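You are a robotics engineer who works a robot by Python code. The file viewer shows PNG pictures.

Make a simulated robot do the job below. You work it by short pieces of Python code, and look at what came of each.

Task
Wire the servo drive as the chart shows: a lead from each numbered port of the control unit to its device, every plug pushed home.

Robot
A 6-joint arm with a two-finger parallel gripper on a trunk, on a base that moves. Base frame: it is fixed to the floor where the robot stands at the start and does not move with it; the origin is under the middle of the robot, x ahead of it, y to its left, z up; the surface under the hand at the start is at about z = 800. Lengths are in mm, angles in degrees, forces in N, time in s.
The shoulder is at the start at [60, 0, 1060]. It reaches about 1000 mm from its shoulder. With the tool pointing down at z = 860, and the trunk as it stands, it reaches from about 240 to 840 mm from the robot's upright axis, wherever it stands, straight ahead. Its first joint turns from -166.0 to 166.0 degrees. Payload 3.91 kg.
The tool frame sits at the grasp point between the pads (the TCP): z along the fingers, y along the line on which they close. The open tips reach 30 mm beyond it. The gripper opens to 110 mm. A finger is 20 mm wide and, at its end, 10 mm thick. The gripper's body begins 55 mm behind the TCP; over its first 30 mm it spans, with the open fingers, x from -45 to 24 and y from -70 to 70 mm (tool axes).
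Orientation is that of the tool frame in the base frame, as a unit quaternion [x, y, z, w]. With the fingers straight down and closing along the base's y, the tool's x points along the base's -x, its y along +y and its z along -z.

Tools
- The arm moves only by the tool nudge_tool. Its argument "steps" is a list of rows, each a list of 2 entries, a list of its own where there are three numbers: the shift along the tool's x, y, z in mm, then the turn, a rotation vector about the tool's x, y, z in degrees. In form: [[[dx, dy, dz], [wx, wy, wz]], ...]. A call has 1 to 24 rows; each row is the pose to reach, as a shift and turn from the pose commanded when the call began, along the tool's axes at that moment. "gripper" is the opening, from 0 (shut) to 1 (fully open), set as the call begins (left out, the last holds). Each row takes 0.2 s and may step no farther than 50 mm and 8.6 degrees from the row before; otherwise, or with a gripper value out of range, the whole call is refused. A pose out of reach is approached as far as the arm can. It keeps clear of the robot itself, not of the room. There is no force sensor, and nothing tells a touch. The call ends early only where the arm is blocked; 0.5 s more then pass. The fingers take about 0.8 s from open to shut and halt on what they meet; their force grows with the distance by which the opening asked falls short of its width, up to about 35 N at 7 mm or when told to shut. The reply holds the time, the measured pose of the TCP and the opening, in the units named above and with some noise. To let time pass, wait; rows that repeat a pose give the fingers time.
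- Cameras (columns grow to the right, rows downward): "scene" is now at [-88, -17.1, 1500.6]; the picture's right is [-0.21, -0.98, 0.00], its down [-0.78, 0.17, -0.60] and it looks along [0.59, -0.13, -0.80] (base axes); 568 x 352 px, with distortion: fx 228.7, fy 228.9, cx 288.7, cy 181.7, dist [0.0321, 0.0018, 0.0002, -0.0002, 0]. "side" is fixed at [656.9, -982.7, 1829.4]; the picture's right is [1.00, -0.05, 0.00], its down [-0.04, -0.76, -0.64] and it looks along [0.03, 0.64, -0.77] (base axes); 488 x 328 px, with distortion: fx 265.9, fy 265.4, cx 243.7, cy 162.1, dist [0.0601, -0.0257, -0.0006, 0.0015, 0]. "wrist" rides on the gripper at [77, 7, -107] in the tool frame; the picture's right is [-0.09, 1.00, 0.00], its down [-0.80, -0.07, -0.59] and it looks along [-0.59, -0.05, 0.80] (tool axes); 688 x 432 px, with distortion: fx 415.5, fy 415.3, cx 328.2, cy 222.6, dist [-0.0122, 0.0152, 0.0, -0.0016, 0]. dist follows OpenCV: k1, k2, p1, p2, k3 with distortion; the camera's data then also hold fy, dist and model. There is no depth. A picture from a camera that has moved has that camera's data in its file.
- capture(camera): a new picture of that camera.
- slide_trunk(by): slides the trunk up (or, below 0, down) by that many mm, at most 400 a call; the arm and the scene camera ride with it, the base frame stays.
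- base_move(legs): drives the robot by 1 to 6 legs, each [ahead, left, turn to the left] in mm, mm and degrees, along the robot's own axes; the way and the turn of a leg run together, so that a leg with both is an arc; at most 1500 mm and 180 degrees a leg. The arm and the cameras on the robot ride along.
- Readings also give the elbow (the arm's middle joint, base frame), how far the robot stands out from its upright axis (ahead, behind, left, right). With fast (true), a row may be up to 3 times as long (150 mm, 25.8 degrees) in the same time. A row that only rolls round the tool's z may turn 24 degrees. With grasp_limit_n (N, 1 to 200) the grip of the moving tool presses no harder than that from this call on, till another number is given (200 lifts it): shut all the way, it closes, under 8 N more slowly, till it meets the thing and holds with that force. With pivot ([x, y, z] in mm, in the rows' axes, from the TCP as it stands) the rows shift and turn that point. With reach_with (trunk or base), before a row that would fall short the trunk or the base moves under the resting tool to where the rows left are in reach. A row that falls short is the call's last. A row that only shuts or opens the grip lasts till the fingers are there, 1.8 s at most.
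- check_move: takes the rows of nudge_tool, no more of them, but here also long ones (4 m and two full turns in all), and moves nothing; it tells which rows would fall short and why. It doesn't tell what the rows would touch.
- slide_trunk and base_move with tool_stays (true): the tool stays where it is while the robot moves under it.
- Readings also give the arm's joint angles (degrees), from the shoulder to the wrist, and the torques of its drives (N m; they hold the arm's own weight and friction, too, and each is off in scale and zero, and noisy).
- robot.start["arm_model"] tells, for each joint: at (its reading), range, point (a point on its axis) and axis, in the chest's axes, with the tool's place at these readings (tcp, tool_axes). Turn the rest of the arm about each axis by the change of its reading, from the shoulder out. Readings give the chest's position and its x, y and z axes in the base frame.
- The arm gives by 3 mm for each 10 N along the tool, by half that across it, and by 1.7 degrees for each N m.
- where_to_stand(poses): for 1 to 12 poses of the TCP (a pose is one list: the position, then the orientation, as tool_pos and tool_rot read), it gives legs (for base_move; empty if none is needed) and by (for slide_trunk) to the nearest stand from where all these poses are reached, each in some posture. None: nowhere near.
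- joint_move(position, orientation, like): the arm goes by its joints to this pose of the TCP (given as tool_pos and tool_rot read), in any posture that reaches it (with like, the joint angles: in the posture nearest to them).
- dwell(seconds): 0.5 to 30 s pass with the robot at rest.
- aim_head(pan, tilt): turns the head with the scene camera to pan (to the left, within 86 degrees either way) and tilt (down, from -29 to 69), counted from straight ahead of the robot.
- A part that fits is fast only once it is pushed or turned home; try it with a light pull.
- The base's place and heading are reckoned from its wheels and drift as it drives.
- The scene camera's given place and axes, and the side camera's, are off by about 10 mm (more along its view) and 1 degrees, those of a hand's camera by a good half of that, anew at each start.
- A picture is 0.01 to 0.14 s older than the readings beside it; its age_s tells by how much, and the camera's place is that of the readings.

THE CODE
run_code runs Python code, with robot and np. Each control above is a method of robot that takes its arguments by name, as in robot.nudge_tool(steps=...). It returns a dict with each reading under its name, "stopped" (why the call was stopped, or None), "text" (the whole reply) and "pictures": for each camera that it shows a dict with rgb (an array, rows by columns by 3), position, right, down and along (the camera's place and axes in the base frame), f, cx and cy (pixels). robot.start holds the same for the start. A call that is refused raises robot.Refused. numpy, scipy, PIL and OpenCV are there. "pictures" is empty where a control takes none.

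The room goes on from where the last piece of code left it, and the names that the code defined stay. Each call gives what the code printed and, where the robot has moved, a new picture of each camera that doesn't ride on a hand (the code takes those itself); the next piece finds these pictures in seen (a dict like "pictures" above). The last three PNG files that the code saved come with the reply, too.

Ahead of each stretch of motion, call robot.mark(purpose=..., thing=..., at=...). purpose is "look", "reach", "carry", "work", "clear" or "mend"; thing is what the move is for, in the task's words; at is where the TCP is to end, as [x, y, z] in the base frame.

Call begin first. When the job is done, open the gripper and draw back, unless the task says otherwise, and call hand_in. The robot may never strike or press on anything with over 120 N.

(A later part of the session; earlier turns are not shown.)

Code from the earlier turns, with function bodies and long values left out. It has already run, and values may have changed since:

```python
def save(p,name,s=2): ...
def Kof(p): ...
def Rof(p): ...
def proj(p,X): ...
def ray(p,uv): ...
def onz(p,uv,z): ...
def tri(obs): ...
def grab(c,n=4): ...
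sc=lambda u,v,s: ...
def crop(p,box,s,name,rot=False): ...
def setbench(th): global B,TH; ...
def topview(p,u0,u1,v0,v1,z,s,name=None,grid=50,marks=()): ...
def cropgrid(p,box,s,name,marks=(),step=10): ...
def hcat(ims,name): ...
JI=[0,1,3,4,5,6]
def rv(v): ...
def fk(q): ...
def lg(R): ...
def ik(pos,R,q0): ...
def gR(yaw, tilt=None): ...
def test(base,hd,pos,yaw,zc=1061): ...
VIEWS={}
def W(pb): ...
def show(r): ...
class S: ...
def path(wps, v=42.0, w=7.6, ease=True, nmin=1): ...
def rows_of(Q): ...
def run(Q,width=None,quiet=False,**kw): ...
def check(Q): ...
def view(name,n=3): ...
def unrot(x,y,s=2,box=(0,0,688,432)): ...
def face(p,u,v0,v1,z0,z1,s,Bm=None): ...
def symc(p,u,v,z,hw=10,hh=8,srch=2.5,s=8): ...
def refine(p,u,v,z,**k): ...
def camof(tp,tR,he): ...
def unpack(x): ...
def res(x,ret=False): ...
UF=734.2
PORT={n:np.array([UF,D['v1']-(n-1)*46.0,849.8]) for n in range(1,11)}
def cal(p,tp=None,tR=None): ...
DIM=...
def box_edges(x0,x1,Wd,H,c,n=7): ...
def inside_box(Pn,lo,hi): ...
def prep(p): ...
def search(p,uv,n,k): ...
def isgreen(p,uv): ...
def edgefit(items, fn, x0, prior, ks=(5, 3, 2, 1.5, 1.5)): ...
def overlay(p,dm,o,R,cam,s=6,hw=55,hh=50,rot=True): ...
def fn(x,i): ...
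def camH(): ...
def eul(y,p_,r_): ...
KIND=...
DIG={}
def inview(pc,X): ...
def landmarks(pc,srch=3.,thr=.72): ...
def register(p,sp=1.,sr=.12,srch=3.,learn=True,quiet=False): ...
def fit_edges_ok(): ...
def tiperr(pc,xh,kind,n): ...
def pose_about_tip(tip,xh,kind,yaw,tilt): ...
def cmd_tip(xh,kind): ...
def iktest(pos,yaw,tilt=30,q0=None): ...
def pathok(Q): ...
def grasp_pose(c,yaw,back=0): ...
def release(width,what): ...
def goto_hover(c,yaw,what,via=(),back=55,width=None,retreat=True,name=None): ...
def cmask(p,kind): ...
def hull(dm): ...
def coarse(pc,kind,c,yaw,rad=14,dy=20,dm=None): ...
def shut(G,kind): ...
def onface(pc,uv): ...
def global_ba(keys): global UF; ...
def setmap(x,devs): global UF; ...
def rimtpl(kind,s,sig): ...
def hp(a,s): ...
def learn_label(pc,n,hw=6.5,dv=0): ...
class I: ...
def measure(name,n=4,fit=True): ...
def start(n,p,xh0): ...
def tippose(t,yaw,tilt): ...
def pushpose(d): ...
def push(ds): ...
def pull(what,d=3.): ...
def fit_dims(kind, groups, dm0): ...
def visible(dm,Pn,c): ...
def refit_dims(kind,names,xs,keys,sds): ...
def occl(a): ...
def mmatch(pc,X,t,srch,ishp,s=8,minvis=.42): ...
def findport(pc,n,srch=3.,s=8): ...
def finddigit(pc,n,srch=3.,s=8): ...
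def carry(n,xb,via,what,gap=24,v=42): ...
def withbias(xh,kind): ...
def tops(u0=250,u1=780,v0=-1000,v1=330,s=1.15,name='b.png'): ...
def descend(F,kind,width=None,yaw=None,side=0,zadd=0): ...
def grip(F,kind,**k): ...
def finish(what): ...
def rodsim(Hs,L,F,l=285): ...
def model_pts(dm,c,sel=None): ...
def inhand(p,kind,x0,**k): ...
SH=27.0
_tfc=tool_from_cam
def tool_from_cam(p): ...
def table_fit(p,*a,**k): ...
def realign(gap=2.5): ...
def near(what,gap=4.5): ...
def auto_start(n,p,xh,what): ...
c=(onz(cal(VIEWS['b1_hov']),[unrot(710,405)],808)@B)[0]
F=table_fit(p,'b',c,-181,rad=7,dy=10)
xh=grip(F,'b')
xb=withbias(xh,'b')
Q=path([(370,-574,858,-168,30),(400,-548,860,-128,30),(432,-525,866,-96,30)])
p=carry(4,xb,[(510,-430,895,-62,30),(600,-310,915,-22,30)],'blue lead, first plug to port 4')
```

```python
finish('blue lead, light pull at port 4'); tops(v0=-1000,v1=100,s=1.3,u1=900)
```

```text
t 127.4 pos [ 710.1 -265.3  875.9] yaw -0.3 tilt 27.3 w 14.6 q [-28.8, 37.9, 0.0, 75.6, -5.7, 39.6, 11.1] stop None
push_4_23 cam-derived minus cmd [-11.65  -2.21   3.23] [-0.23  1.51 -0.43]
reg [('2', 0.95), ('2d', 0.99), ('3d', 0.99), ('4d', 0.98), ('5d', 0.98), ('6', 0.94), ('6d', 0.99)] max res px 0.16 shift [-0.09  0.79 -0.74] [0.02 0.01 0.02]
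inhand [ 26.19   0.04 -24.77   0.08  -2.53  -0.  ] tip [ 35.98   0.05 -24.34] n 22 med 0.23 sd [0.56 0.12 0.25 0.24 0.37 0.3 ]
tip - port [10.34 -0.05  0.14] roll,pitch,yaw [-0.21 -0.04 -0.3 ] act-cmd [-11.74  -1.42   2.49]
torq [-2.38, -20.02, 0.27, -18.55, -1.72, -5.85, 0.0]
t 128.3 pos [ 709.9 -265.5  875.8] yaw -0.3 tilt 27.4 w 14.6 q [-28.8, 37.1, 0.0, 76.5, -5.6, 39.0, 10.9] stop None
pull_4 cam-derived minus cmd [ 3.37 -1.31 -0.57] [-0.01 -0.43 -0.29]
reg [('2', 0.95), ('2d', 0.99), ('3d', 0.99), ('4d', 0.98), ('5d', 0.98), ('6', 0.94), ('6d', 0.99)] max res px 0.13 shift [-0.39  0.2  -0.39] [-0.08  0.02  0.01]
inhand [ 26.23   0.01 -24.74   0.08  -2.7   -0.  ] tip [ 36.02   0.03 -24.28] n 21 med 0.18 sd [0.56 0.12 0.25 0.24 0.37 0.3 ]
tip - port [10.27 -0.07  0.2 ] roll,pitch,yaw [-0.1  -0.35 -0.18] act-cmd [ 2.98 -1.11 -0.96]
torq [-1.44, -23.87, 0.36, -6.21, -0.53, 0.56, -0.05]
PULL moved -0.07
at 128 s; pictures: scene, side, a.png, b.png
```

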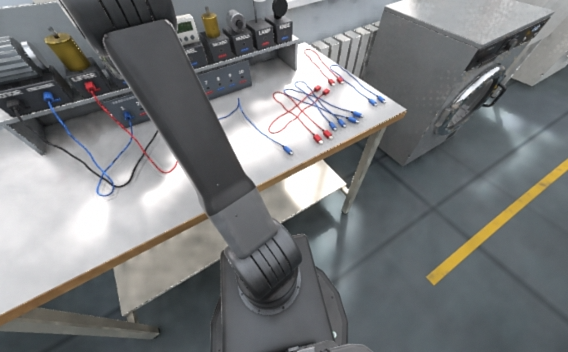

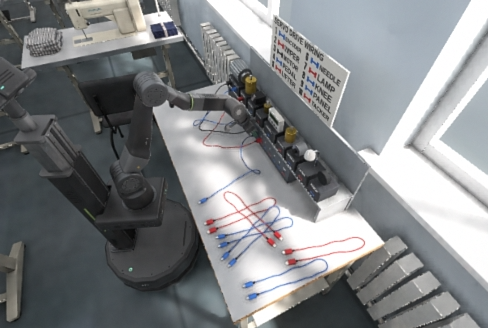

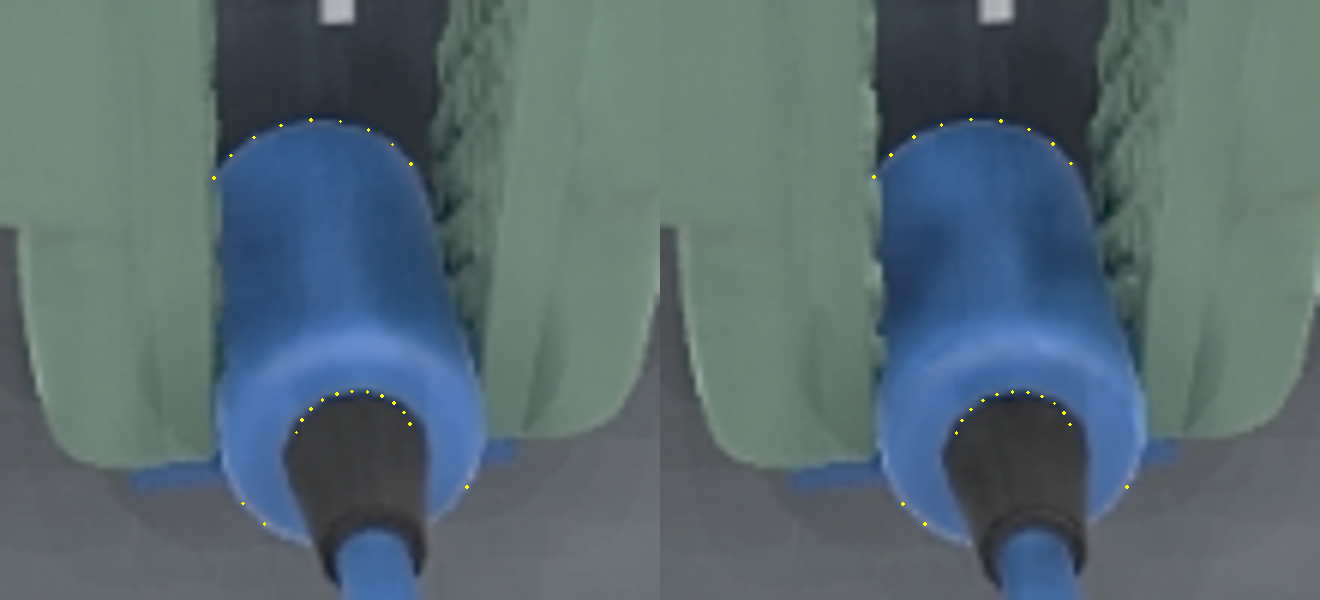

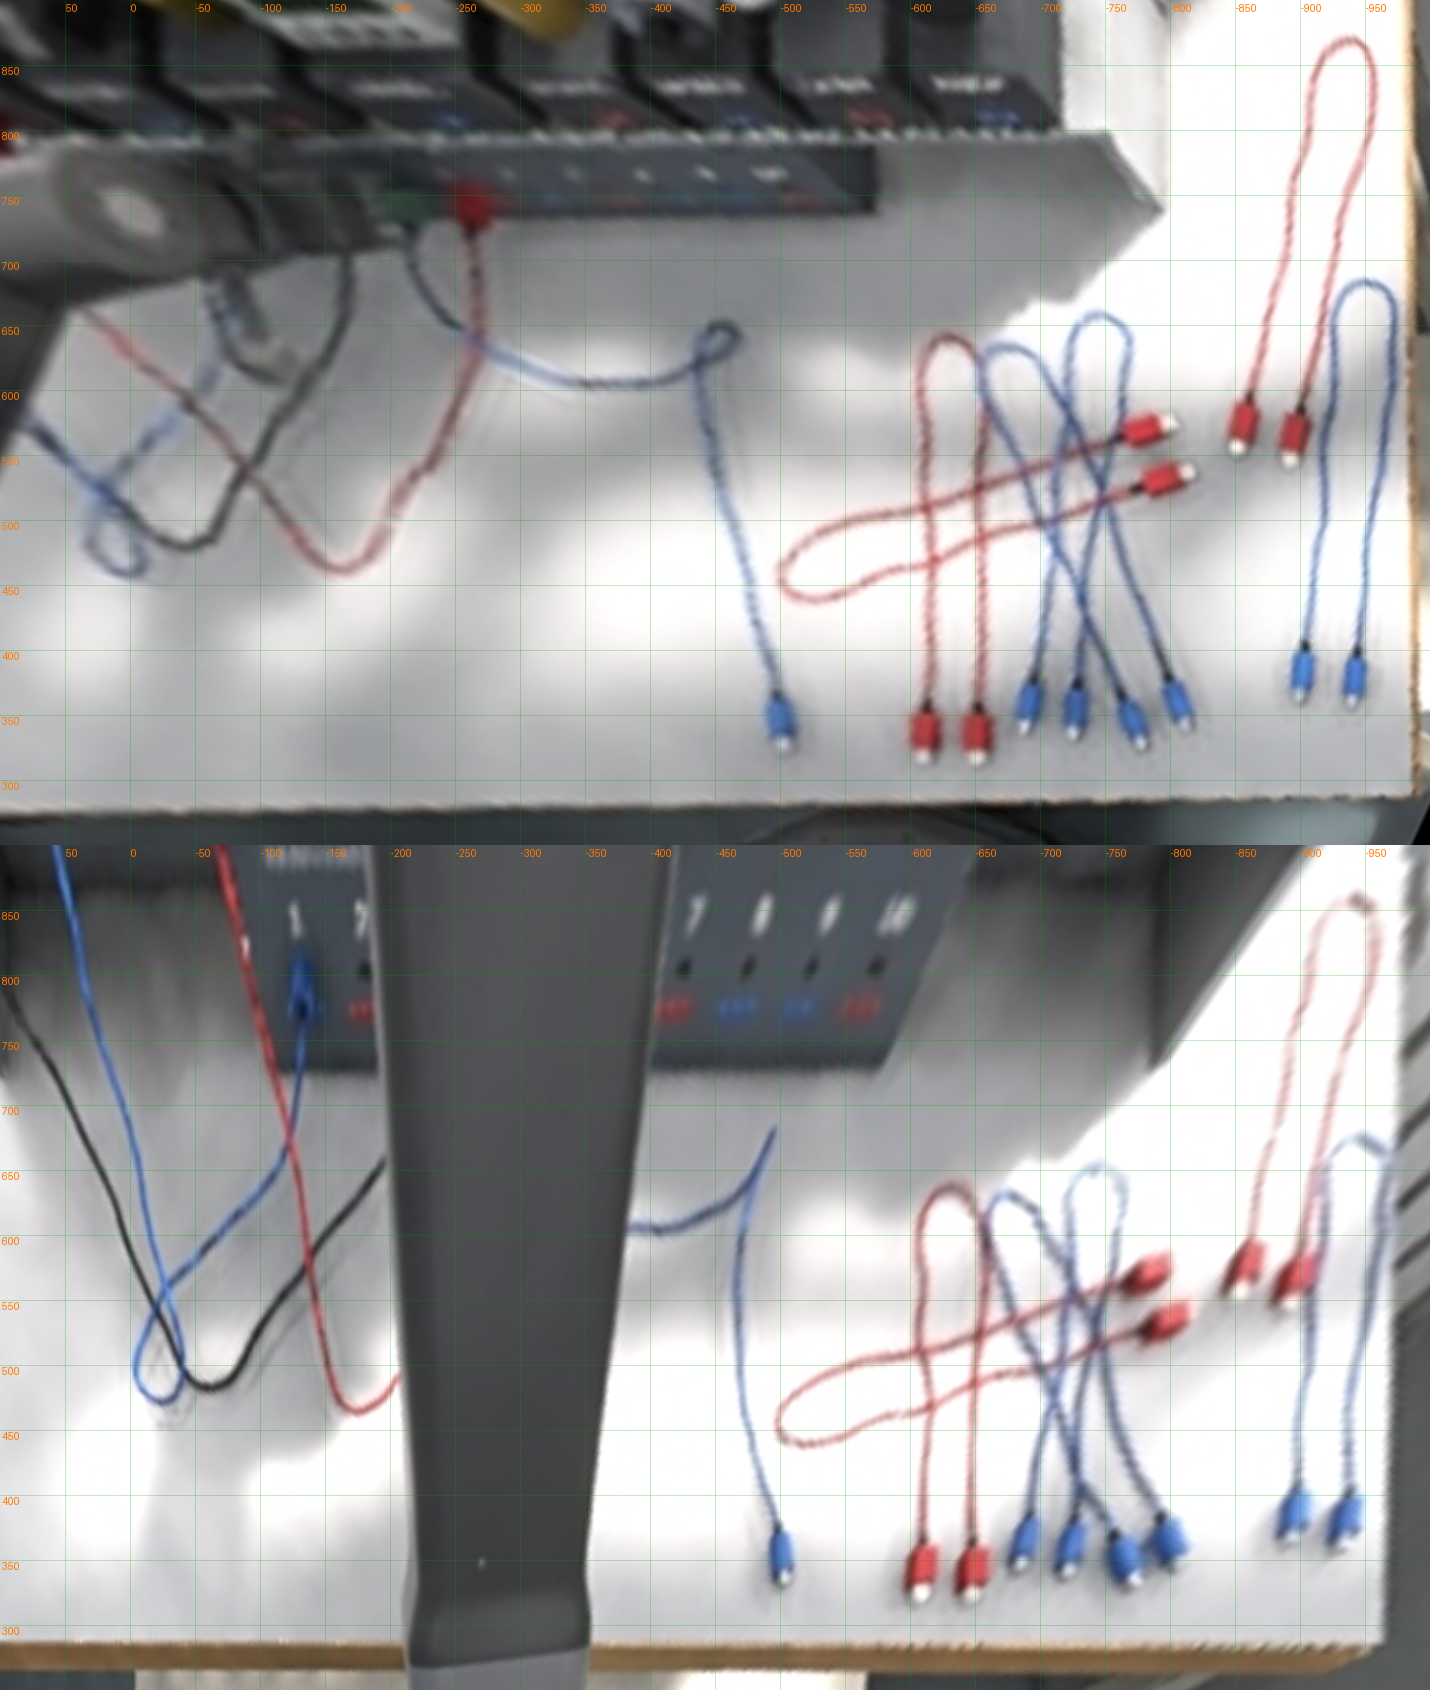

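```python
print(S.r['chest position'],S.r['robot x, y, heading'])
T2={'R4l':(grasp_pose((573,-856),-188),-188),'R4l hov':(grasp_pose((573,-856),-188,55),-188),'B2F':(grasp_pose((346,-500),192),192),'B3l':(grasp_pose((355,-689),-186),-186),'B3r':(grasp_pose((352,-726),-180),-180),'R3l':(grasp_pose((338,-609),178),178),'R3r':(grasp_pose((337,-648),179),179),
'B4l':(grasp_pose((345,-770),-155),-155),'B5l':(grasp_pose((385,-898),-183),-183),'B5r':(grasp_pose((380,-938),-183),-183),'R2f':(grasp_pose((568,-785),-72),-72),
'p2':((715,-173,875),0),'PEDAL':((722,-184,985),0),'WIPER':((722,-270,985),0),'p7':((707,-403,875),0),'p10':((707,-541,875),0),'p10pre':((640,-541,880),0),'KNEE':((707,-745,985),0)}
for bv,zc in ((-620,870),(-600,900),(-660,920)):
    print(bv,zc)
    for k,(p_,y_) in T2.items(): print('  ',k,*test((20.8,bv),-21.3,p_,y_,zc))
```

```text
[110.9, -219.2, 869.7] [110.4, -220.2, -0.1]
-620 870
   R4l [ -6.  54.  53.  -4. 102. 173.] 0.0
   R4l hov [ -7.  56.  42.  -4. 112. 173.] 0.0
   B2F [ -54.   28.   98.   10.   82. -164.] 0.0
   B3l [-22.  26. 102.   3.  81. 185.] 0.0
   B3r [-19.  27. 103.  -1.  80. 178.] 0.0
   R3l [ -35.   24.  105.    8.   80. -167.] 0.0
   R3r [ -30.   24.  106.    5.   80. -172.] 0.0
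   B4l [-19.  25. 108. -14.  75. 160.] 0.0
   B5l [  3.  37.  87. -11.  84. 162.] 0.0
   B5r [  7.  39.  84. -13.  85. 159.] 0.0
   R2f [-23.  33.  99. -41.  47. 103.] 0.0
   p2 [-67.  62.  35. -24.  64.  53.] 0.0
   PEDAL [-66.  60.  20. -21.  79.  45.] 0.0
   WIPER [-61.  50.  40. -20.  68.  44.] 0.0
   p7 [-52.  43.  70. -22.  42.  44.] 0.0
   p10 [-39.  38.  78. -15.  36.  27.] 0.0
   p10pre [-41.  30.  90. -19.  32.  33.] 0.0
   KNEE [-17.  32.  66.   3.  53.  -5.] 0.0
-600 900
   R4l [ -5.  57.  53.  -4. 100. 172.] 0.0
   R4l hov [ -5.  58.  42.  -4. 109. 171.] 0.0
   B2F [ -51.   31.  101.    9.   77. -166.] 0.0
   B3l [-19.  30. 104.   2.  76. 183.] 0.0
   B3r [-16.  31. 104.  -3.  75. 176.] 0.0
   R3l [ -32.   28.  107.    7.   75. -170.] 0.0
   R3r [ -27.   28.  107.    3.   75. -175.] 0.0
   B4l [-16.  29. 109. -16.  69. 159.] 0.0
   B5l [  5.  41.  87. -12.  81. 161.] 0.0
   B5r [  9.  43.  83. -14.  81. 158.] 0.0
   R2f [-20.  36. 101. -45.  42. 105.] 0.0
   p2 [-66.  61.  42. -25.  58.  55.] 0.0
   PEDAL [-65.  57.  31. -21.  71.  47.] 0.0
   WIPER [-60.  48.  47. -21.  62.  44.] 0.0
   p7 [-50.  44.  74. -23.  37.  44.] 0.0
   p10 [-37.  40.  81. -15.  32.  26.] 0.0
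   p10pre [-39.  32.  93. -19.  27.  33.] 0.0
   KNEE [-15.  34.  68.   4.  49.  -8.] 0.0
-660 920
   R4l [-10.  56.  58.  -2.  96. 177.] 0.0
   R4l hov [-10.  56.  49.  -2. 105. 177.] 0.0
   B2F [ -58.   35.   97.   12.   76. -161.] 0.0
   B3l [-28.  32. 105.   7.  73. 189.] 0.0
   B3r [-24.  32. 106.   2.  72. 182.] 0.0
   R3l [ -41.   31.  106.   11.   72. -164.] 0.0
   R3r [ -36.   30.  107.    8.   72. -169.] 0.0
   B4l [-25.  31. 111. -11.  67. 166.] 0.0
   B5l [ -1.  40.  93.  -9.  77. 167.] 0.0
   B5r [  3.  41.  90. -11.  77. 164.] 0.0
   R2f [-28.  38. 102. -46.  43. 114.] 0.0
   p2 [-69.  69.  29. -25.  64.  55.] 0.0
   PEDAL [-68.  66.  16. -22.  78.  48.] 0.0
   WIPER [-64.  55.  39. -22.  65.  48.] 0.0
   p7 [-55.  48.  70. -26.  39.  51.] 0.0
   p10 [-43.  43.  80. -21.  31.  37.] 0.0
   p10pre [-45.  36.  93. -27.  26.  46.] 0.0
   KNEE [-22.  33.  72.  -0.  44.   0.] 0.0
at 128 s; pictures: none, as the robot has not moved
```

```python
release(23,'blue plug in port 4')
Q=path([(*(S.p-S.R[:,2]*45-[8,0,0]),0,S.tilt),(590,-265,1000,0,30)]); assert pathok(Q); run(Q)
p=view('before_drive',4); pc=register(p); print(pc['tp']-S.p); crop(p,(0,0,688,432),2,'a.png',True)
robot.mark(purpose='reach',thing='plug of the red lead at the far right',at=W(grasp_pose((573,-856),-188)))
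r0=S.r; d=B@np.array([0,-356.,0]); hd=np.radians(r0['robot x, y, heading'][2]); d=rv([0,0,-hd])@d
r=robot.base_move(legs=[[float(d[0]),float(d[1]),0]]); show(r); print(r['robot x, y, heading'],r['chest position'],r['chest axes']); S.r=r
dxy=np.r_[np.array(r['robot x, y, heading'][:2])-r0['robot x, y, heading'][:2],0]; S.p=S.p+B.T@dxy
p=view('after_drive',6); crop(p,(0,0,688,432),2,'b.png',True)
```

```text
rows 6 end q [-31.  15.  87.  -6.  48.  12.] margin [133.  83.  65. 158.  67. 160.] minJ5 41 OK
t 130.9 pos [ 589.9 -265.8  998.7] yaw 0.1 tilt 29.8 w 22.5 q [-30.7, 15.1, 0.0, 87.5, -5.9, 48.0, 11.9] stop None
before_drive cam-derived minus cmd [-0.55 -0.41 -1.14] [0.06 0.16 0.17]
reg [('1d', 0.97), ('2', 0.89), ('2d', 0.98), ('3d', 0.97), ('4d', 0.98), ('5d', 0.98), ('6', 0.92), ('6d', 0.98), ('7', 0.87), ('7d', 0.99), ('8', 0.91), ('8d', 0.98), ('9', 0.9), ('LIFTERd', 0.97), ('PEDAL', 0.91), ('PANEL', 0.93)] max res px 0.32 shift [-0.56  0.04  0.45] [ 0.01  0.13 -0.08]
[-1.114 -0.371 -0.687]
t 133.3 pos [ 589.5 -618.9  999.9] yaw 0.5 tilt 29.9 w 22.5 q [-30.6, 15.1, 0.0, 87.4, -5.8, 48.0, 11.8] stop None
[239.3, -551.7, 0.4] [237.8, -551.4, 870.0] [[1.0, 0.0055, -0.0004], [-0.0055, 1.0, -0.0008], [0.0004, 0.0008, 1.0]]
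after_drive cam-derived minus cmd [ 0.74  2.74 -0.6 ] [0.11 0.22 0.52]
at 133 s; pictures: scene, side, a.png, b.png
```

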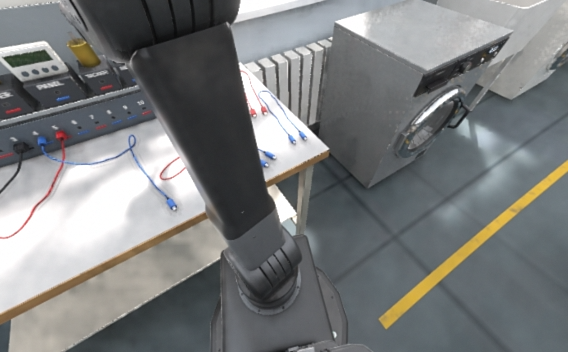

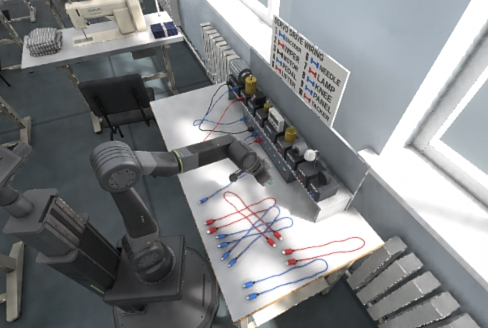

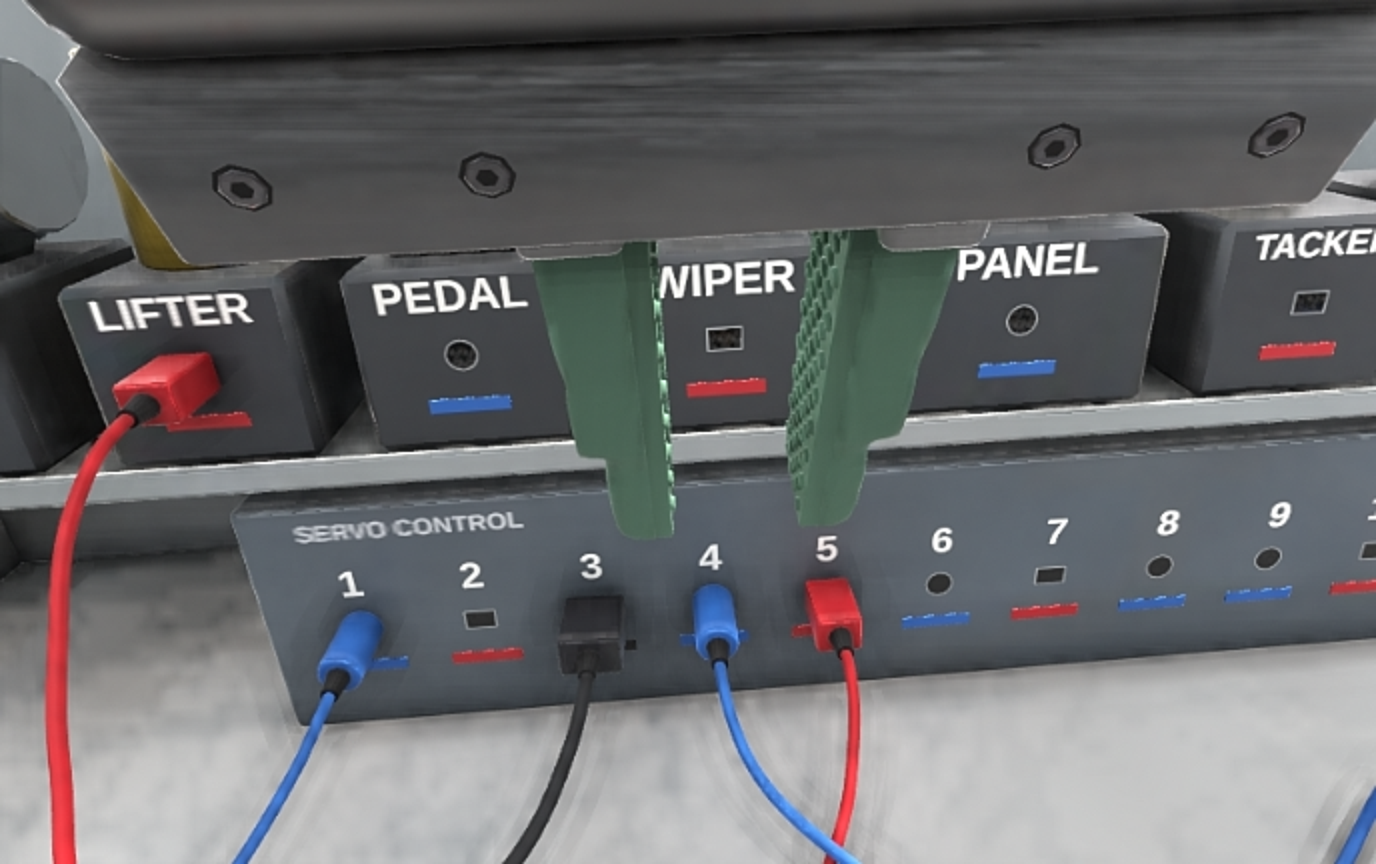

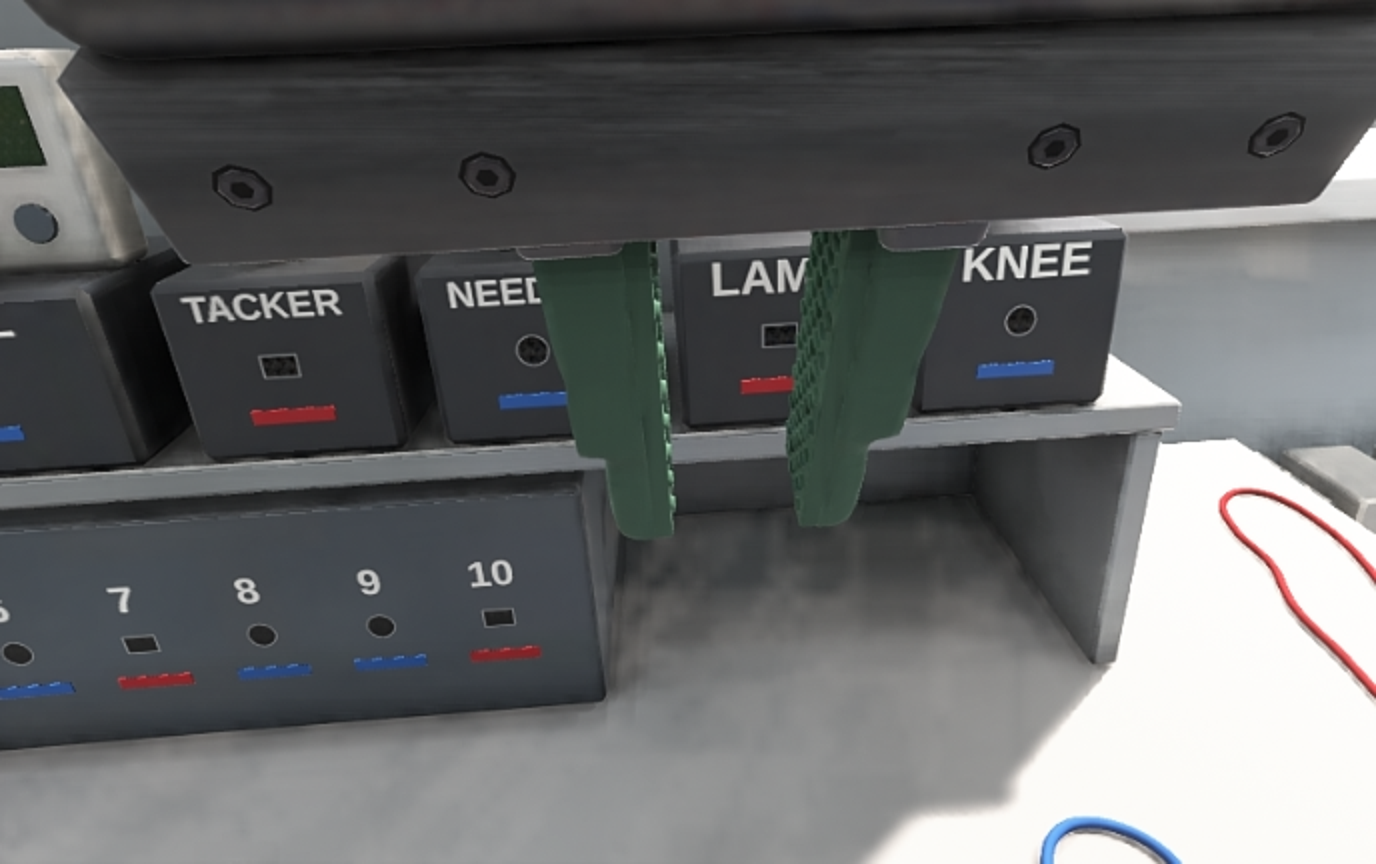

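```python
pc=register(VIEWS['before_drive'],quiet=True)
for n,xy in (('WIPER',(724,338)),('TACKER',(1310,301))):
    X=onface(pc,unrot(*xy)); PORT[n]=np.array([UF,X[1],PORT['MOTOR'][2]]); uv,c=findport(pc,n); X=onface(pc,uv); PORT[n][1]=X[1]; print(n,X,c)
for n in ('PEDAL','PANEL'): uv,c=findport(pc,n); print(n,onface(pc,uv)-PORT[n],c)
for n in ('WIPER','PEDAL','PANEL'): print(learn_label(pc,n,hw=8))
p=VIEWS['after_drive']; pc=register(p,sp=6,sr=.5,srch=8,learn=False); tp0,tR0=tool_from_cam(p)
X=onface(pc,unrot(1020,320)); PORT['KNEE']=np.array([UF,X[1],PORT['MOTOR'][2]]); uv,c=findport(pc,'KNEE'); X=onface(pc,uv); PORT['KNEE'][1]=X[1]; print('KNEE',X,c)
for n in ('TACKER','NEEDLE','LAMP'):
    uv,c=findport(pc,n)
    if uv is not None: print(n,onface(pc,uv)-PORT[n],c)
print('actual',pc['tp'],np.degrees(lg(pc['tR']@gR(0).T)),'reading',B.T@tp0,np.degrees(lg(B.T@tR0@gR(0).T)))
print({k:np.round(v[1],2) for k,v in PORT.items()})
```

```text
WIPER [ 734.281 -273.734  958.907] 0.8919967146576627
TACKER [ 734.281 -483.838  958.841] 0.9423772550185532
PEDAL [ 0.    -0.06  -0.066] 0.9118430809761898
PANEL [ 0.    -0.141 -0.106] 0.9363423932073106
0.0
0.0
0.0
reg [] max res px -1.00 shift [0. 0. 0.] [0. 0. 0.]
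KNEE [ 734.281 -729.715  959.411] 0.9331147250672737
TACKER [ 0.    -2.691  0.252] 0.3887788373889063
actual [ 589.275 -618.51   999.396] [0.108 0.222 0.523] reading [ 589.275 -618.51   999.396] [0.108 0.222 0.523]
{1: np.float64(-126.68), 2: np.float64(-172.68), 3: np.float64(-218.68), 4: np.float64(-264.68), 5: np.float64(-310.68), 6: np.float64(-356.68), 7: np.float64(-402.68), 8: np.float64(-448.68), 9: np.float64(-494.68), 10: np.float64(-540.68), 'MOTOR': np.float64(65.94), 'LIFTER': np.float64(-93.75), 'PEDAL': np.float64(-183.56), 'PANEL': np.float64(-378.58), 'NEEDLE': np.float64(-568.86), 'LAMP': np.float64(-654.02), 'ENCODER': np.float64(0.88), 'WIPER': np.float64(-273.73), 'TACKER': np.float64(-483.84), 'KNEE': np.float64(-729.72)}
at 133 s; pictures: none, as the robot has not moved
```

```python
del PORT['KNEE']
pc=register(p,sp=10,sr=.6,srch=15,learn=False)
RC=(B@pc['tR'])@tR0.T; PIV=tp0.copy(); DT=B@pc['tp']-tp0; print('drift',B.T@DT,np.degrees(B.T@lg(RC)))
X=onface(pc,unrot(1020,320)); PORT['KNEE']=np.array([UF,X[1],PORT['MOTOR'][2]]); uv,c=findport(pc,'KNEE'); X=onface(pc,uv); PORT['KNEE'][1]=X[1]; print('KNEE',X,c)
for n in ('TACKER','NEEDLE','LAMP'):
    uv,c=findport(pc,n)
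    if uv is not None: print(n,onface(pc,uv)-PORT[n],c)
print('actual',pc['tp'],np.degrees(lg(pc['tR']@gR(0).T)))
```

```text
reg [('6', 0.9), ('7', 0.92), ('7d', 0.98), ('8', 0.91), ('8d', 0.98), ('9', 0.92), ('9d', 0.98), ('10', 0.89), ('NEEDLE', 0.94), ('LAMP', 0.93), ('TACKER', 0.93)] max res px 0.29 shift [ 0.12 -8.31  0.3 ] [-0.02  0.25 -0.25]
drift [ 0.124 -8.311  0.297] [-0.017  0.248 -0.246]
KNEE [ 734.281 -738.896  958.932] 0.9358721313844035
TACKER [0.    0.019 0.017] 0.9357894992797566
NEEDLE [ 0.    -0.003  0.007] 0.9387565037938475
LAMP [ 0.     0.125 -0.041] 0.9312862288980981
actual [ 589.399 -626.82   999.694] [0.092 0.47  0.277]
at 133 s; pictures: none, as the robot has not moved
```

```python
RCz=rv([0,0,lg(RC)[2]]); DT[2]=0; STAND=2
_tfc2=_tfc
def corr(x): return RCz@(np.array(x,float)-PIV)+PIV+DT
def tool_from_cam(p):
    tp,tR=_tfc2(p); s2='r' in p and p['r']['time_s']>132
    if 'r' in p and 'cmd' in p: tp=(tp+np.array(p['r']['tool_pos']))/2
    if s2: tp=corr(tp); tR=RCz@tR
    if p.get('free'): tp=(2*tp+B@(p['cmd'][0]+[0,0,.6]))/3
    return tp,tR
def iktest(pos,yaw,tilt=30,q0=None):
    r=S.r; Rb=B.T@rv([0,0,np.radians(.1)]); c=B.T@corr(r['chest position']); p=Rb.T@(np.array(pos,float)-c); R=Rb.T@gR(yaw,tilt)
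    az=np.degrees(np.arctan2(p[1],p[0]-60)); hd=np.degrees(np.arctan2(Rb[1,0],Rb[0,0]))
    return ik(p,R,[-az,35,85,0,60,az-(yaw-hd)] if q0 is None else q0)
pc=register(VIEWS['after_drive'])
for n in ('TACKER','KNEE'): print(learn_label(pc,n,hw=8))
S.p=pc['tp']-np.array([-1.1,-.4,-.7]); S.yaw=.2; S.R=gR(S.yaw,S.tilt); print(S.p,iktest(S.p,S.yaw)[0],S.r['joint angles'])
c=(onz(cal(VIEWS['b1_hov']),[unrot(203,296)],807)@B)[0]; print(c)
for y in (-188,-185,-182): print(y,iktest(grasp_pose((572,-856),y,50),y),iktest(grasp_pose((572,-856),y,0),y))
```

```text
reg [('7', 0.92), ('7d', 0.98), ('8', 0.91), ('8d', 0.98), ('9', 0.92), ('9d', 0.98), ('10', 0.89), ('NEEDLE', 0.94), ('LAMP', 0.93), ('TACKER', 0.93), ('KNEE', 0.94)] max res px 0.32 shift [-0.26 -0.11 -0.06] [-0.02  0.09  0.04]
0.0
0.0
[ 590.244 -626.526 1000.038] [-30.562  15.405  87.187  -6.019  47.899  11.828] [-30.6, 15.1, 0.0, 87.4, -5.8, 48.0, 11.8]
[ 574.99  -863.396  807.   ]
-188 (array([ -5.597,  56.447,  41.797,  -4.183, 111.501, 171.703]), np.float64(1.993051744018502e-13)) (array([ -5.301,  55.16 ,  51.579,  -4.145, 103.008, 172.046]), np.float64(1.3239727489296318e-13))
-185 (array([ -6.203,  56.192,  42.525,  -5.433, 110.833, 169.215]), np.float64(5.755001778500251e-13)) (array([ -5.816,  54.977,  52.175,  -5.394, 102.399, 169.652]), np.float64(2.3314113664012147e-13))
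-182 (array([ -6.803,  55.891,  43.334,  -6.665, 110.077, 166.756]), np.float64(1.3013411634537867e-13)) (array([ -6.325,  54.76 ,  52.835,  -6.632, 101.71 , 167.282]), np.float64(8.539627879453966e-14))
at 133 s; pictures: none, as the robot has not moved
```

```python
p=goto_hover((572,-857),-184,'first plug of the red lead at the far right',via=[(570,-780,990,-70,30),(575,-858,930,-150,30)],retreat=False,back=50,width=26,name='r3_hov')
crop(p,(0,0,688,432),2,'b.png',True)
F=table_fit(p,'r',(572,-857),-187); F['im'].save('a.png')
```

```text
rows 26 end q [ -6.  56.  43.  -6. 111. 168.] margin [134.  62.  41. 133.   4.   4.] minJ5 48 OK
t 136.3 pos [ 571.1 -804.9  978.2] yaw -92.9 tilt 29.9 w 25.8 q [-18.6, 28.5, 0.0, 77.5, -30.8, 76.3, 98.2] stop None
t 139.4 pos [ 610.8 -853.3  874.8] yaw 176.4 tilt 30.4 w 25.8 q [-6.4, 55.7, 0.0, 43.7, -6.1, 110.3, 168.2] stop None
r3_hov cam-derived minus cmd [-0.99 -1.32 -1.37] [0.   0.38 0.26]
plug centre [ 569.63 -857.97  806.58 -192.88   -0.29    0.08] n 57 med 0.10 sd [0.66 0.09 0.45 0.22 0.27 0.49]
at 139 s; pictures: scene, side, b.png, a.png
```

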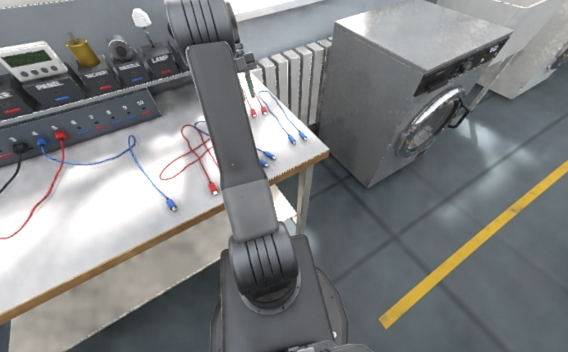

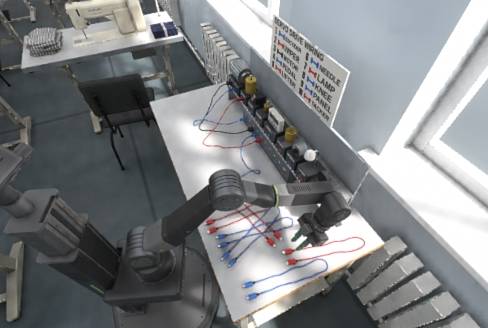

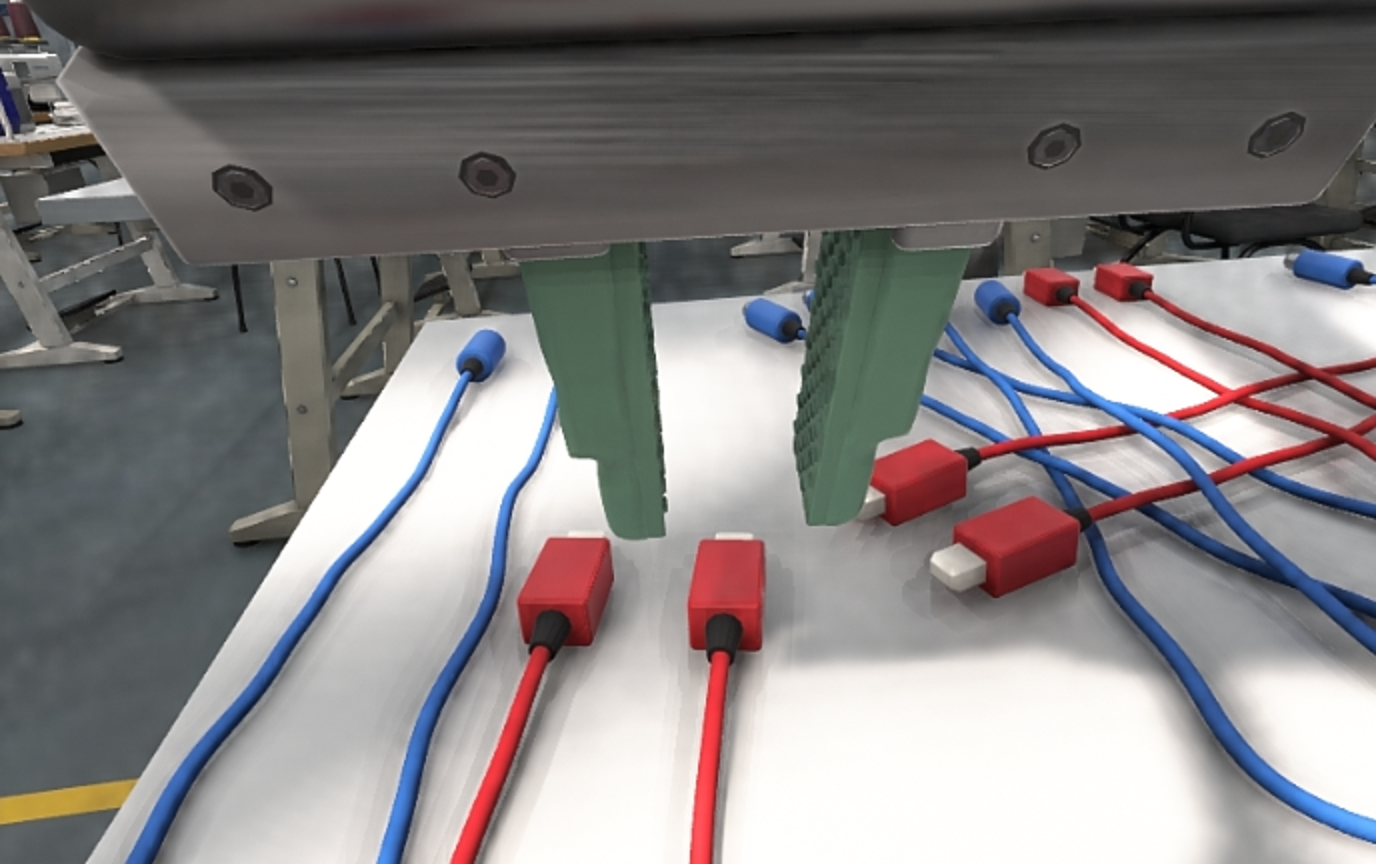

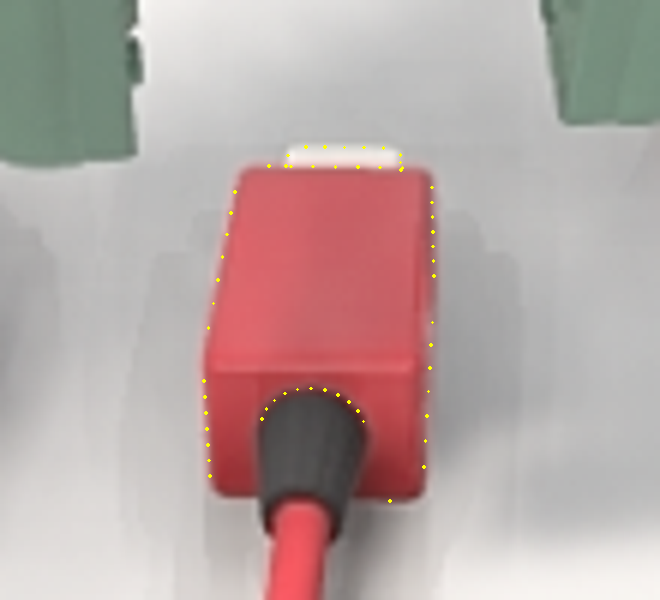

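```python
xh=grip(F,'r',yaw=-185.3); xb=withbias(xh,'r')
wp1=[(580,-862,872,-174,30),(580,-870,960,-125,30),(585,-878,1120,-72,36),(590,-882,1300,-38,55),(585,-872,1450,-20,72)]
wp2=[(530,-700,1475,-5,74),(440,-450,1470,15,74),(385,-345,1460,28,74)]
Q1=path(wp1); pathok(Q1)
q=np.array(S.r['joint angles'])[JI]
for a in list(Q1[::3])+wp2:
    q,e=iktest(a[:3],a[3],a[4],q); print(np.round(a),np.round(q),round(e,1))
```

```text
rows 4 end q [ -6.  54.  53.  -5. 102. 170.] margin [158.  63.  44. 158.   6.   2.] minJ5 102 OK
t 140.6 pos [ 581.2 -851.8  830.1] yaw 175.2 tilt 30.3 w 25.8 q [-5.5, 54.3, 0.0, 53.6, -5.2, 101.9, 169.4] stop None
op73 cam-derived minus cmd [-2.95 -1.46 -2.67] [0.4  0.28 0.19]
plug centre [ 571.19 -857.83  807.13 -193.56    0.39   -0.48] n 54 med 0.16 sd [0.62 0.11 0.32 0.22 0.23 0.42]
in hand (open) [ 23.88  -2.37 -24.64  -8.45   0.77  -0.1 ]
Traceback (most recent call last):
  File "code64", line 2, in <module>
    xh=grip(F,'r',yaw=-185.3); xb=withbias(xh,'r')
  File "code42", line 12, in grip
    if not(24.6<H[0]<29.5 and abs(H[1])<5 and G['pc']['tp'][2]<836): G['im'].save('a.png'); raise RuntimeError('check grasp')
                                                                                            ^^^^^^^^^^^^^^^^^^^^^^^^^^^^^^^^^
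RuntimeError: check grasp
at 141 s; pictures: scene, side, a.png
```

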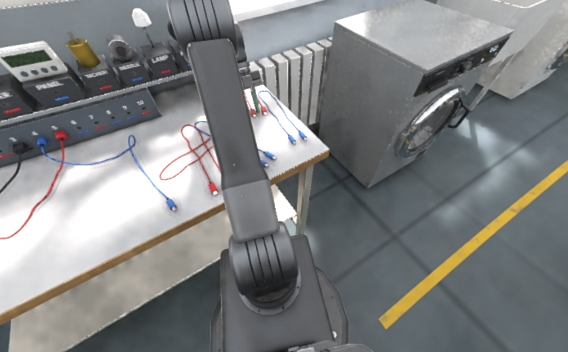

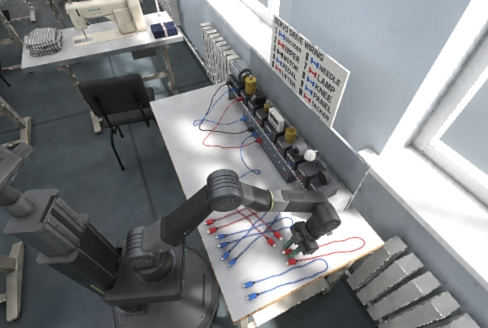

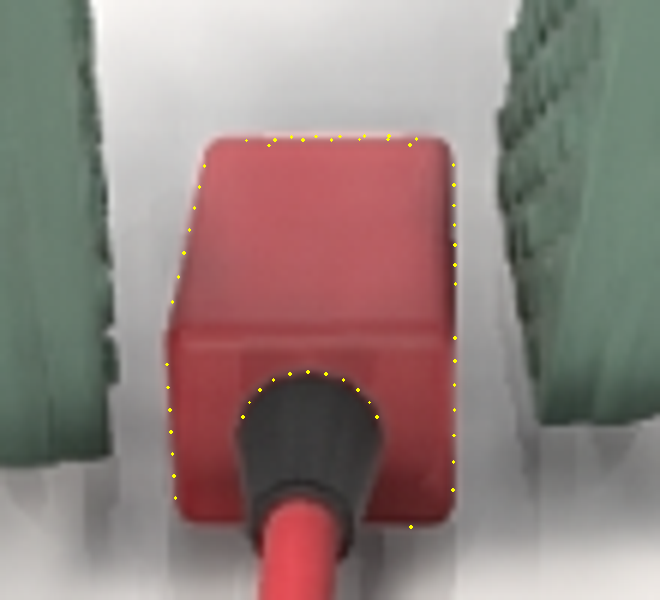

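```python
def trim(G,kind):
    H=G['H']; f=rv([0,0,np.radians(S.yaw)])[:,0]; zt=-(32.6-DIM[kind]['H']/2)
    g=S.p+f*(H[0]-SH)+[0,0,np.clip(H[2]-zt,-2,2)]
    run([(*g,S.yaw,S.tilt)]); p=view('op%d'%len(VIEWS),3); G2=table_fit(p,kind,G['x'],G['x'][3],rad=3.5,dy=5); print('in hand (open)',np.round(G2['H'],2)); return G2
def grip(F,kind,**k):
    G=descend(F,kind,**k); H=G['H']
    if G['pc']['tp'][2]>836.5 or abs(H[1])>5.5: G['im'].save('a.png'); I.G=G; raise RuntimeError('check grasp')
    if not 25<H[0]<29.5: G=trim(G,kind)
    I.G=G
    if not 24.8<G['H'][0]<29.8: G['im'].save('a.png'); raise RuntimeError('check grasp')
    xh,im=shut(G,kind); hcat([F['im'].resize((440,400)),G['im'].resize((440,400)),im.resize((440,400))],'a.png'); return xh
G=table_fit(VIEWS['op73'],'r',F['x'],F['x'][3],rad=3.5,dy=5); G=trim(G,'r'); assert 25<G['H'][0]<29.5
xh,im=shut(G,'r'); im.save('a.png'); xb=withbias(xh,'r')
wp1=[(582,-860,872,-174,30),(580,-870,960,-125,30),(585,-878,1120,-72,36),(590,-882,1300,-38,55),(585,-872,1450,-20,72)]
wp2=[(530,-700,1475,-5,74),(440,-450,1470,15,74),(385,-345,1460,28,74)]
Q1=path(wp1); pathok(Q1)
q=np.array(S.r['joint angles'])[JI]
for a in list(Q1[::3])+wp2:
    q,e=iktest(a[:3],a[3],a[4],q); print(np.round(a),np.round(q),round(e,1))
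```

```text
plug centre [ 571.19 -857.83  807.13 -193.56    0.39   -0.48] n 54 med 0.16 sd [0.62 0.11 0.32 0.22 0.23 0.42]
t 141.2 pos [ 585.4 -850.9  834.2] yaw 175.2 tilt 30.3 w 25.8 q [-5.7, 54.5, 0.0, 52.7, -5.1, 102.6, 169.5] stop None
op74 cam-derived minus cmd [-1.8  -0.29 -0.56] [0.41 0.22 0.17]
plug centre [ 570.63 -857.71  807.13 -193.45    0.2    -0.12] n 54 med 0.20 sd [0.63 0.11 0.33 0.22 0.24 0.43]
in hand (open) [ 28.27  -1.54 -27.54  -8.32   0.5    0.27]
t 142.0 pos [ 585.3 -851.   832.2] yaw 175.2 tilt 30.3 w 15.9 q [-5.6, 54.7, 0.0, 52.4, -5.1, 102.7, 169.5] stop None
sh75 cam-derived minus cmd [-1.81 -0.78 -1.89] [0.42 0.29 0.21]
inhand [ 28.65   0.07 -27.21  -0.03   3.42   0.02] tip [ 38.33   0.07 -27.79] n 14 med 0.15 sd [0.61 0.17 0.46 0.29 1.04 0.3 ]
rows 26 end q [-3. 16. 30. -2. 62.  1.] margin [151.  65.  28. 131.  12.   5.] minJ5 61 OK
[ 585. -859.  848. -182.   30.] [ -6.  53.  53.  -7. 103. 167.] 0.0
[ 581. -863.  901. -160.   30.] [ -9.  48.  56. -16. 102. 148.] 0.0
[ 580. -867.  936. -138.   30.] [-11.  43.  61. -24.  95. 129.] 0.0
[ 580. -872.  982. -116.   30.] [-12.  36.  65. -29.  88. 110.] 0.0
[ 582. -875. 1043.  -94.   32.] [-13.  30.  66. -32.  82.  89.] 0.0
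[ 585. -878. 1118.  -72.   36.] [-12.  24.  64. -33.  77.  66.] 0.0
[ 588. -881. 1212.  -52.   45.] [-11.  18.  59. -30.  69.  44.] 0.0
[ 590. -882. 1323.  -35.   58.] [ -8.  15.  49. -20.  62.  21.] 0.0
[ 586. -873. 1436.  -21.   70.] [-4. 16. 33. -4. 62.  3.] 0.0
[ 530 -700 1475   -5   74] [-24.   3.  41.  -8.  62.   6.] 0.0
[ 440 -450 1470   15   74] [-72.  -3.  52. -38.  66.  29.] 0.0
[ 385 -345 1460   28   74] [-89.  -1.  53. -42.  65.  33.] 0.0
at 142 s; pictures: scene, side, a.png
```

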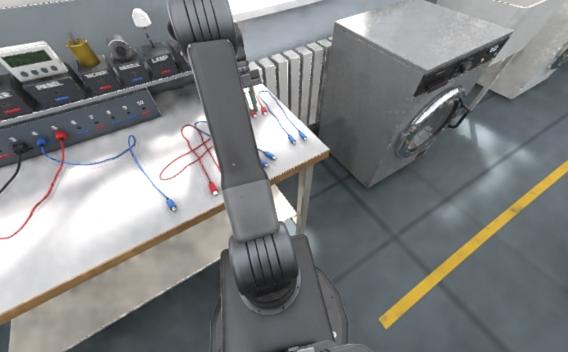

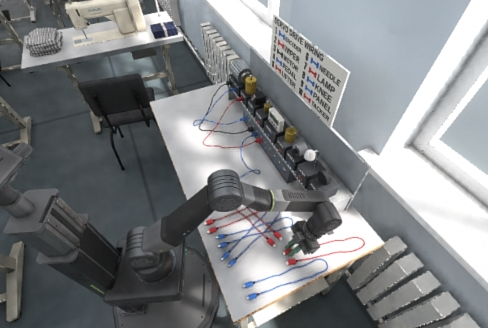

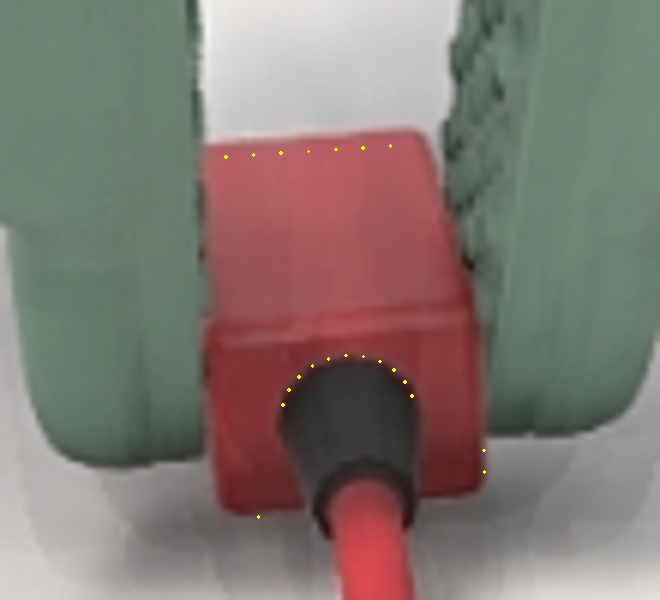

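```python
_inh2=inhand
def inhand(p,kind,x0,wide=False,**k):
    if not wide: return _inh2(p,kind,x0,**k)
    import io,contextlib; best=None
    for dz in (0,1.2,-1.2,2.4,-2.4):
        for dp in (0,-4,-8,4):
            if wide=='z' and dp: continue
            x=np.array(x0,float)+[0,0,dz-dp*.2*1,0,dp,0]; buf=io.StringIO()
            with contextlib.redirect_stdout(buf): xx,im=_inh2(p,kind,x,**k)
            t=buf.getvalue(); n=int(t.split(' n ')[1].split()[0]); med=float(t.split('med ')[1].split()[0]); s=n-8*med-.5*abs(dz)-.1*abs(dp)
            if best is None or s>best[0]: best=(s,xx,im,t)
            if dz==0 and dp==0 and n>=20 and med<.3: print(t,end=''); return xx,im
    print(best[3],end=''); return best[1],best[2]
def shut(G,kind):
    run([(*S.p,S.yaw,S.tilt)],width=0); p=view('sh%d'%len(VIEWS),3); H=G['H']
    return inhand(p,kind,[H[0],0,H[2],0,0,0],wide='z')
def start(n,p,xh0):
    I.n=n; I.kind=KIND[n]; I.p=p; I.pc=register(p,sp=1.5)
    if n not in DIG: learn_label(I.pc,n)
    I.xh,I.im=inhand(p,I.kind,xh0,wide=True); I.xb=withbias(I.xh,I.kind); I.e,I.a=tiperr(I.pc,I.xb,I.kind,n)
H=G['H']; xh,im=inhand(VIEWS['sh75'],'r',[H[0],0,H[2],0,0,0],wide='z'); im.save('a.png'); xb=withbias(xh,'r')
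robot.mark(purpose='carry',thing='red lead, first plug to port 2',at=W(PORT[2]+[-29,0,26]))
run(Q1)
a=grab('side',3); b=grab('scene',3); crop(a,(140,60,400,320),4,'b.png'); crop(b,(140,0,400,260),4,'c.png')
```

```text
inhand [ 28.6    0.06 -25.89   0.     0.87  -0.03] tip [ 38.3    0.06 -26.03] n 21 med 0.11 sd [0.55 0.17 0.26 0.29 0.3  0.29]
t 145.2 pos [ 585.4 -866.6 1041.8] yaw -93.9 tilt 32.4 w 16.0 q [-12.5, 30.2, 0.0, 65.6, -32.5, 82.6, 89.0] stop None
t 148.2 pos [ 585.1 -867.5 1448.8] yaw -19.6 tilt 71.6 w 16.0 q [-2.7, 16.4, 0.0, 29.1, -1.4, 62.8, 1.0] stop None
at 151 s; pictures: scene, side, a.png, b.png, c.png
```

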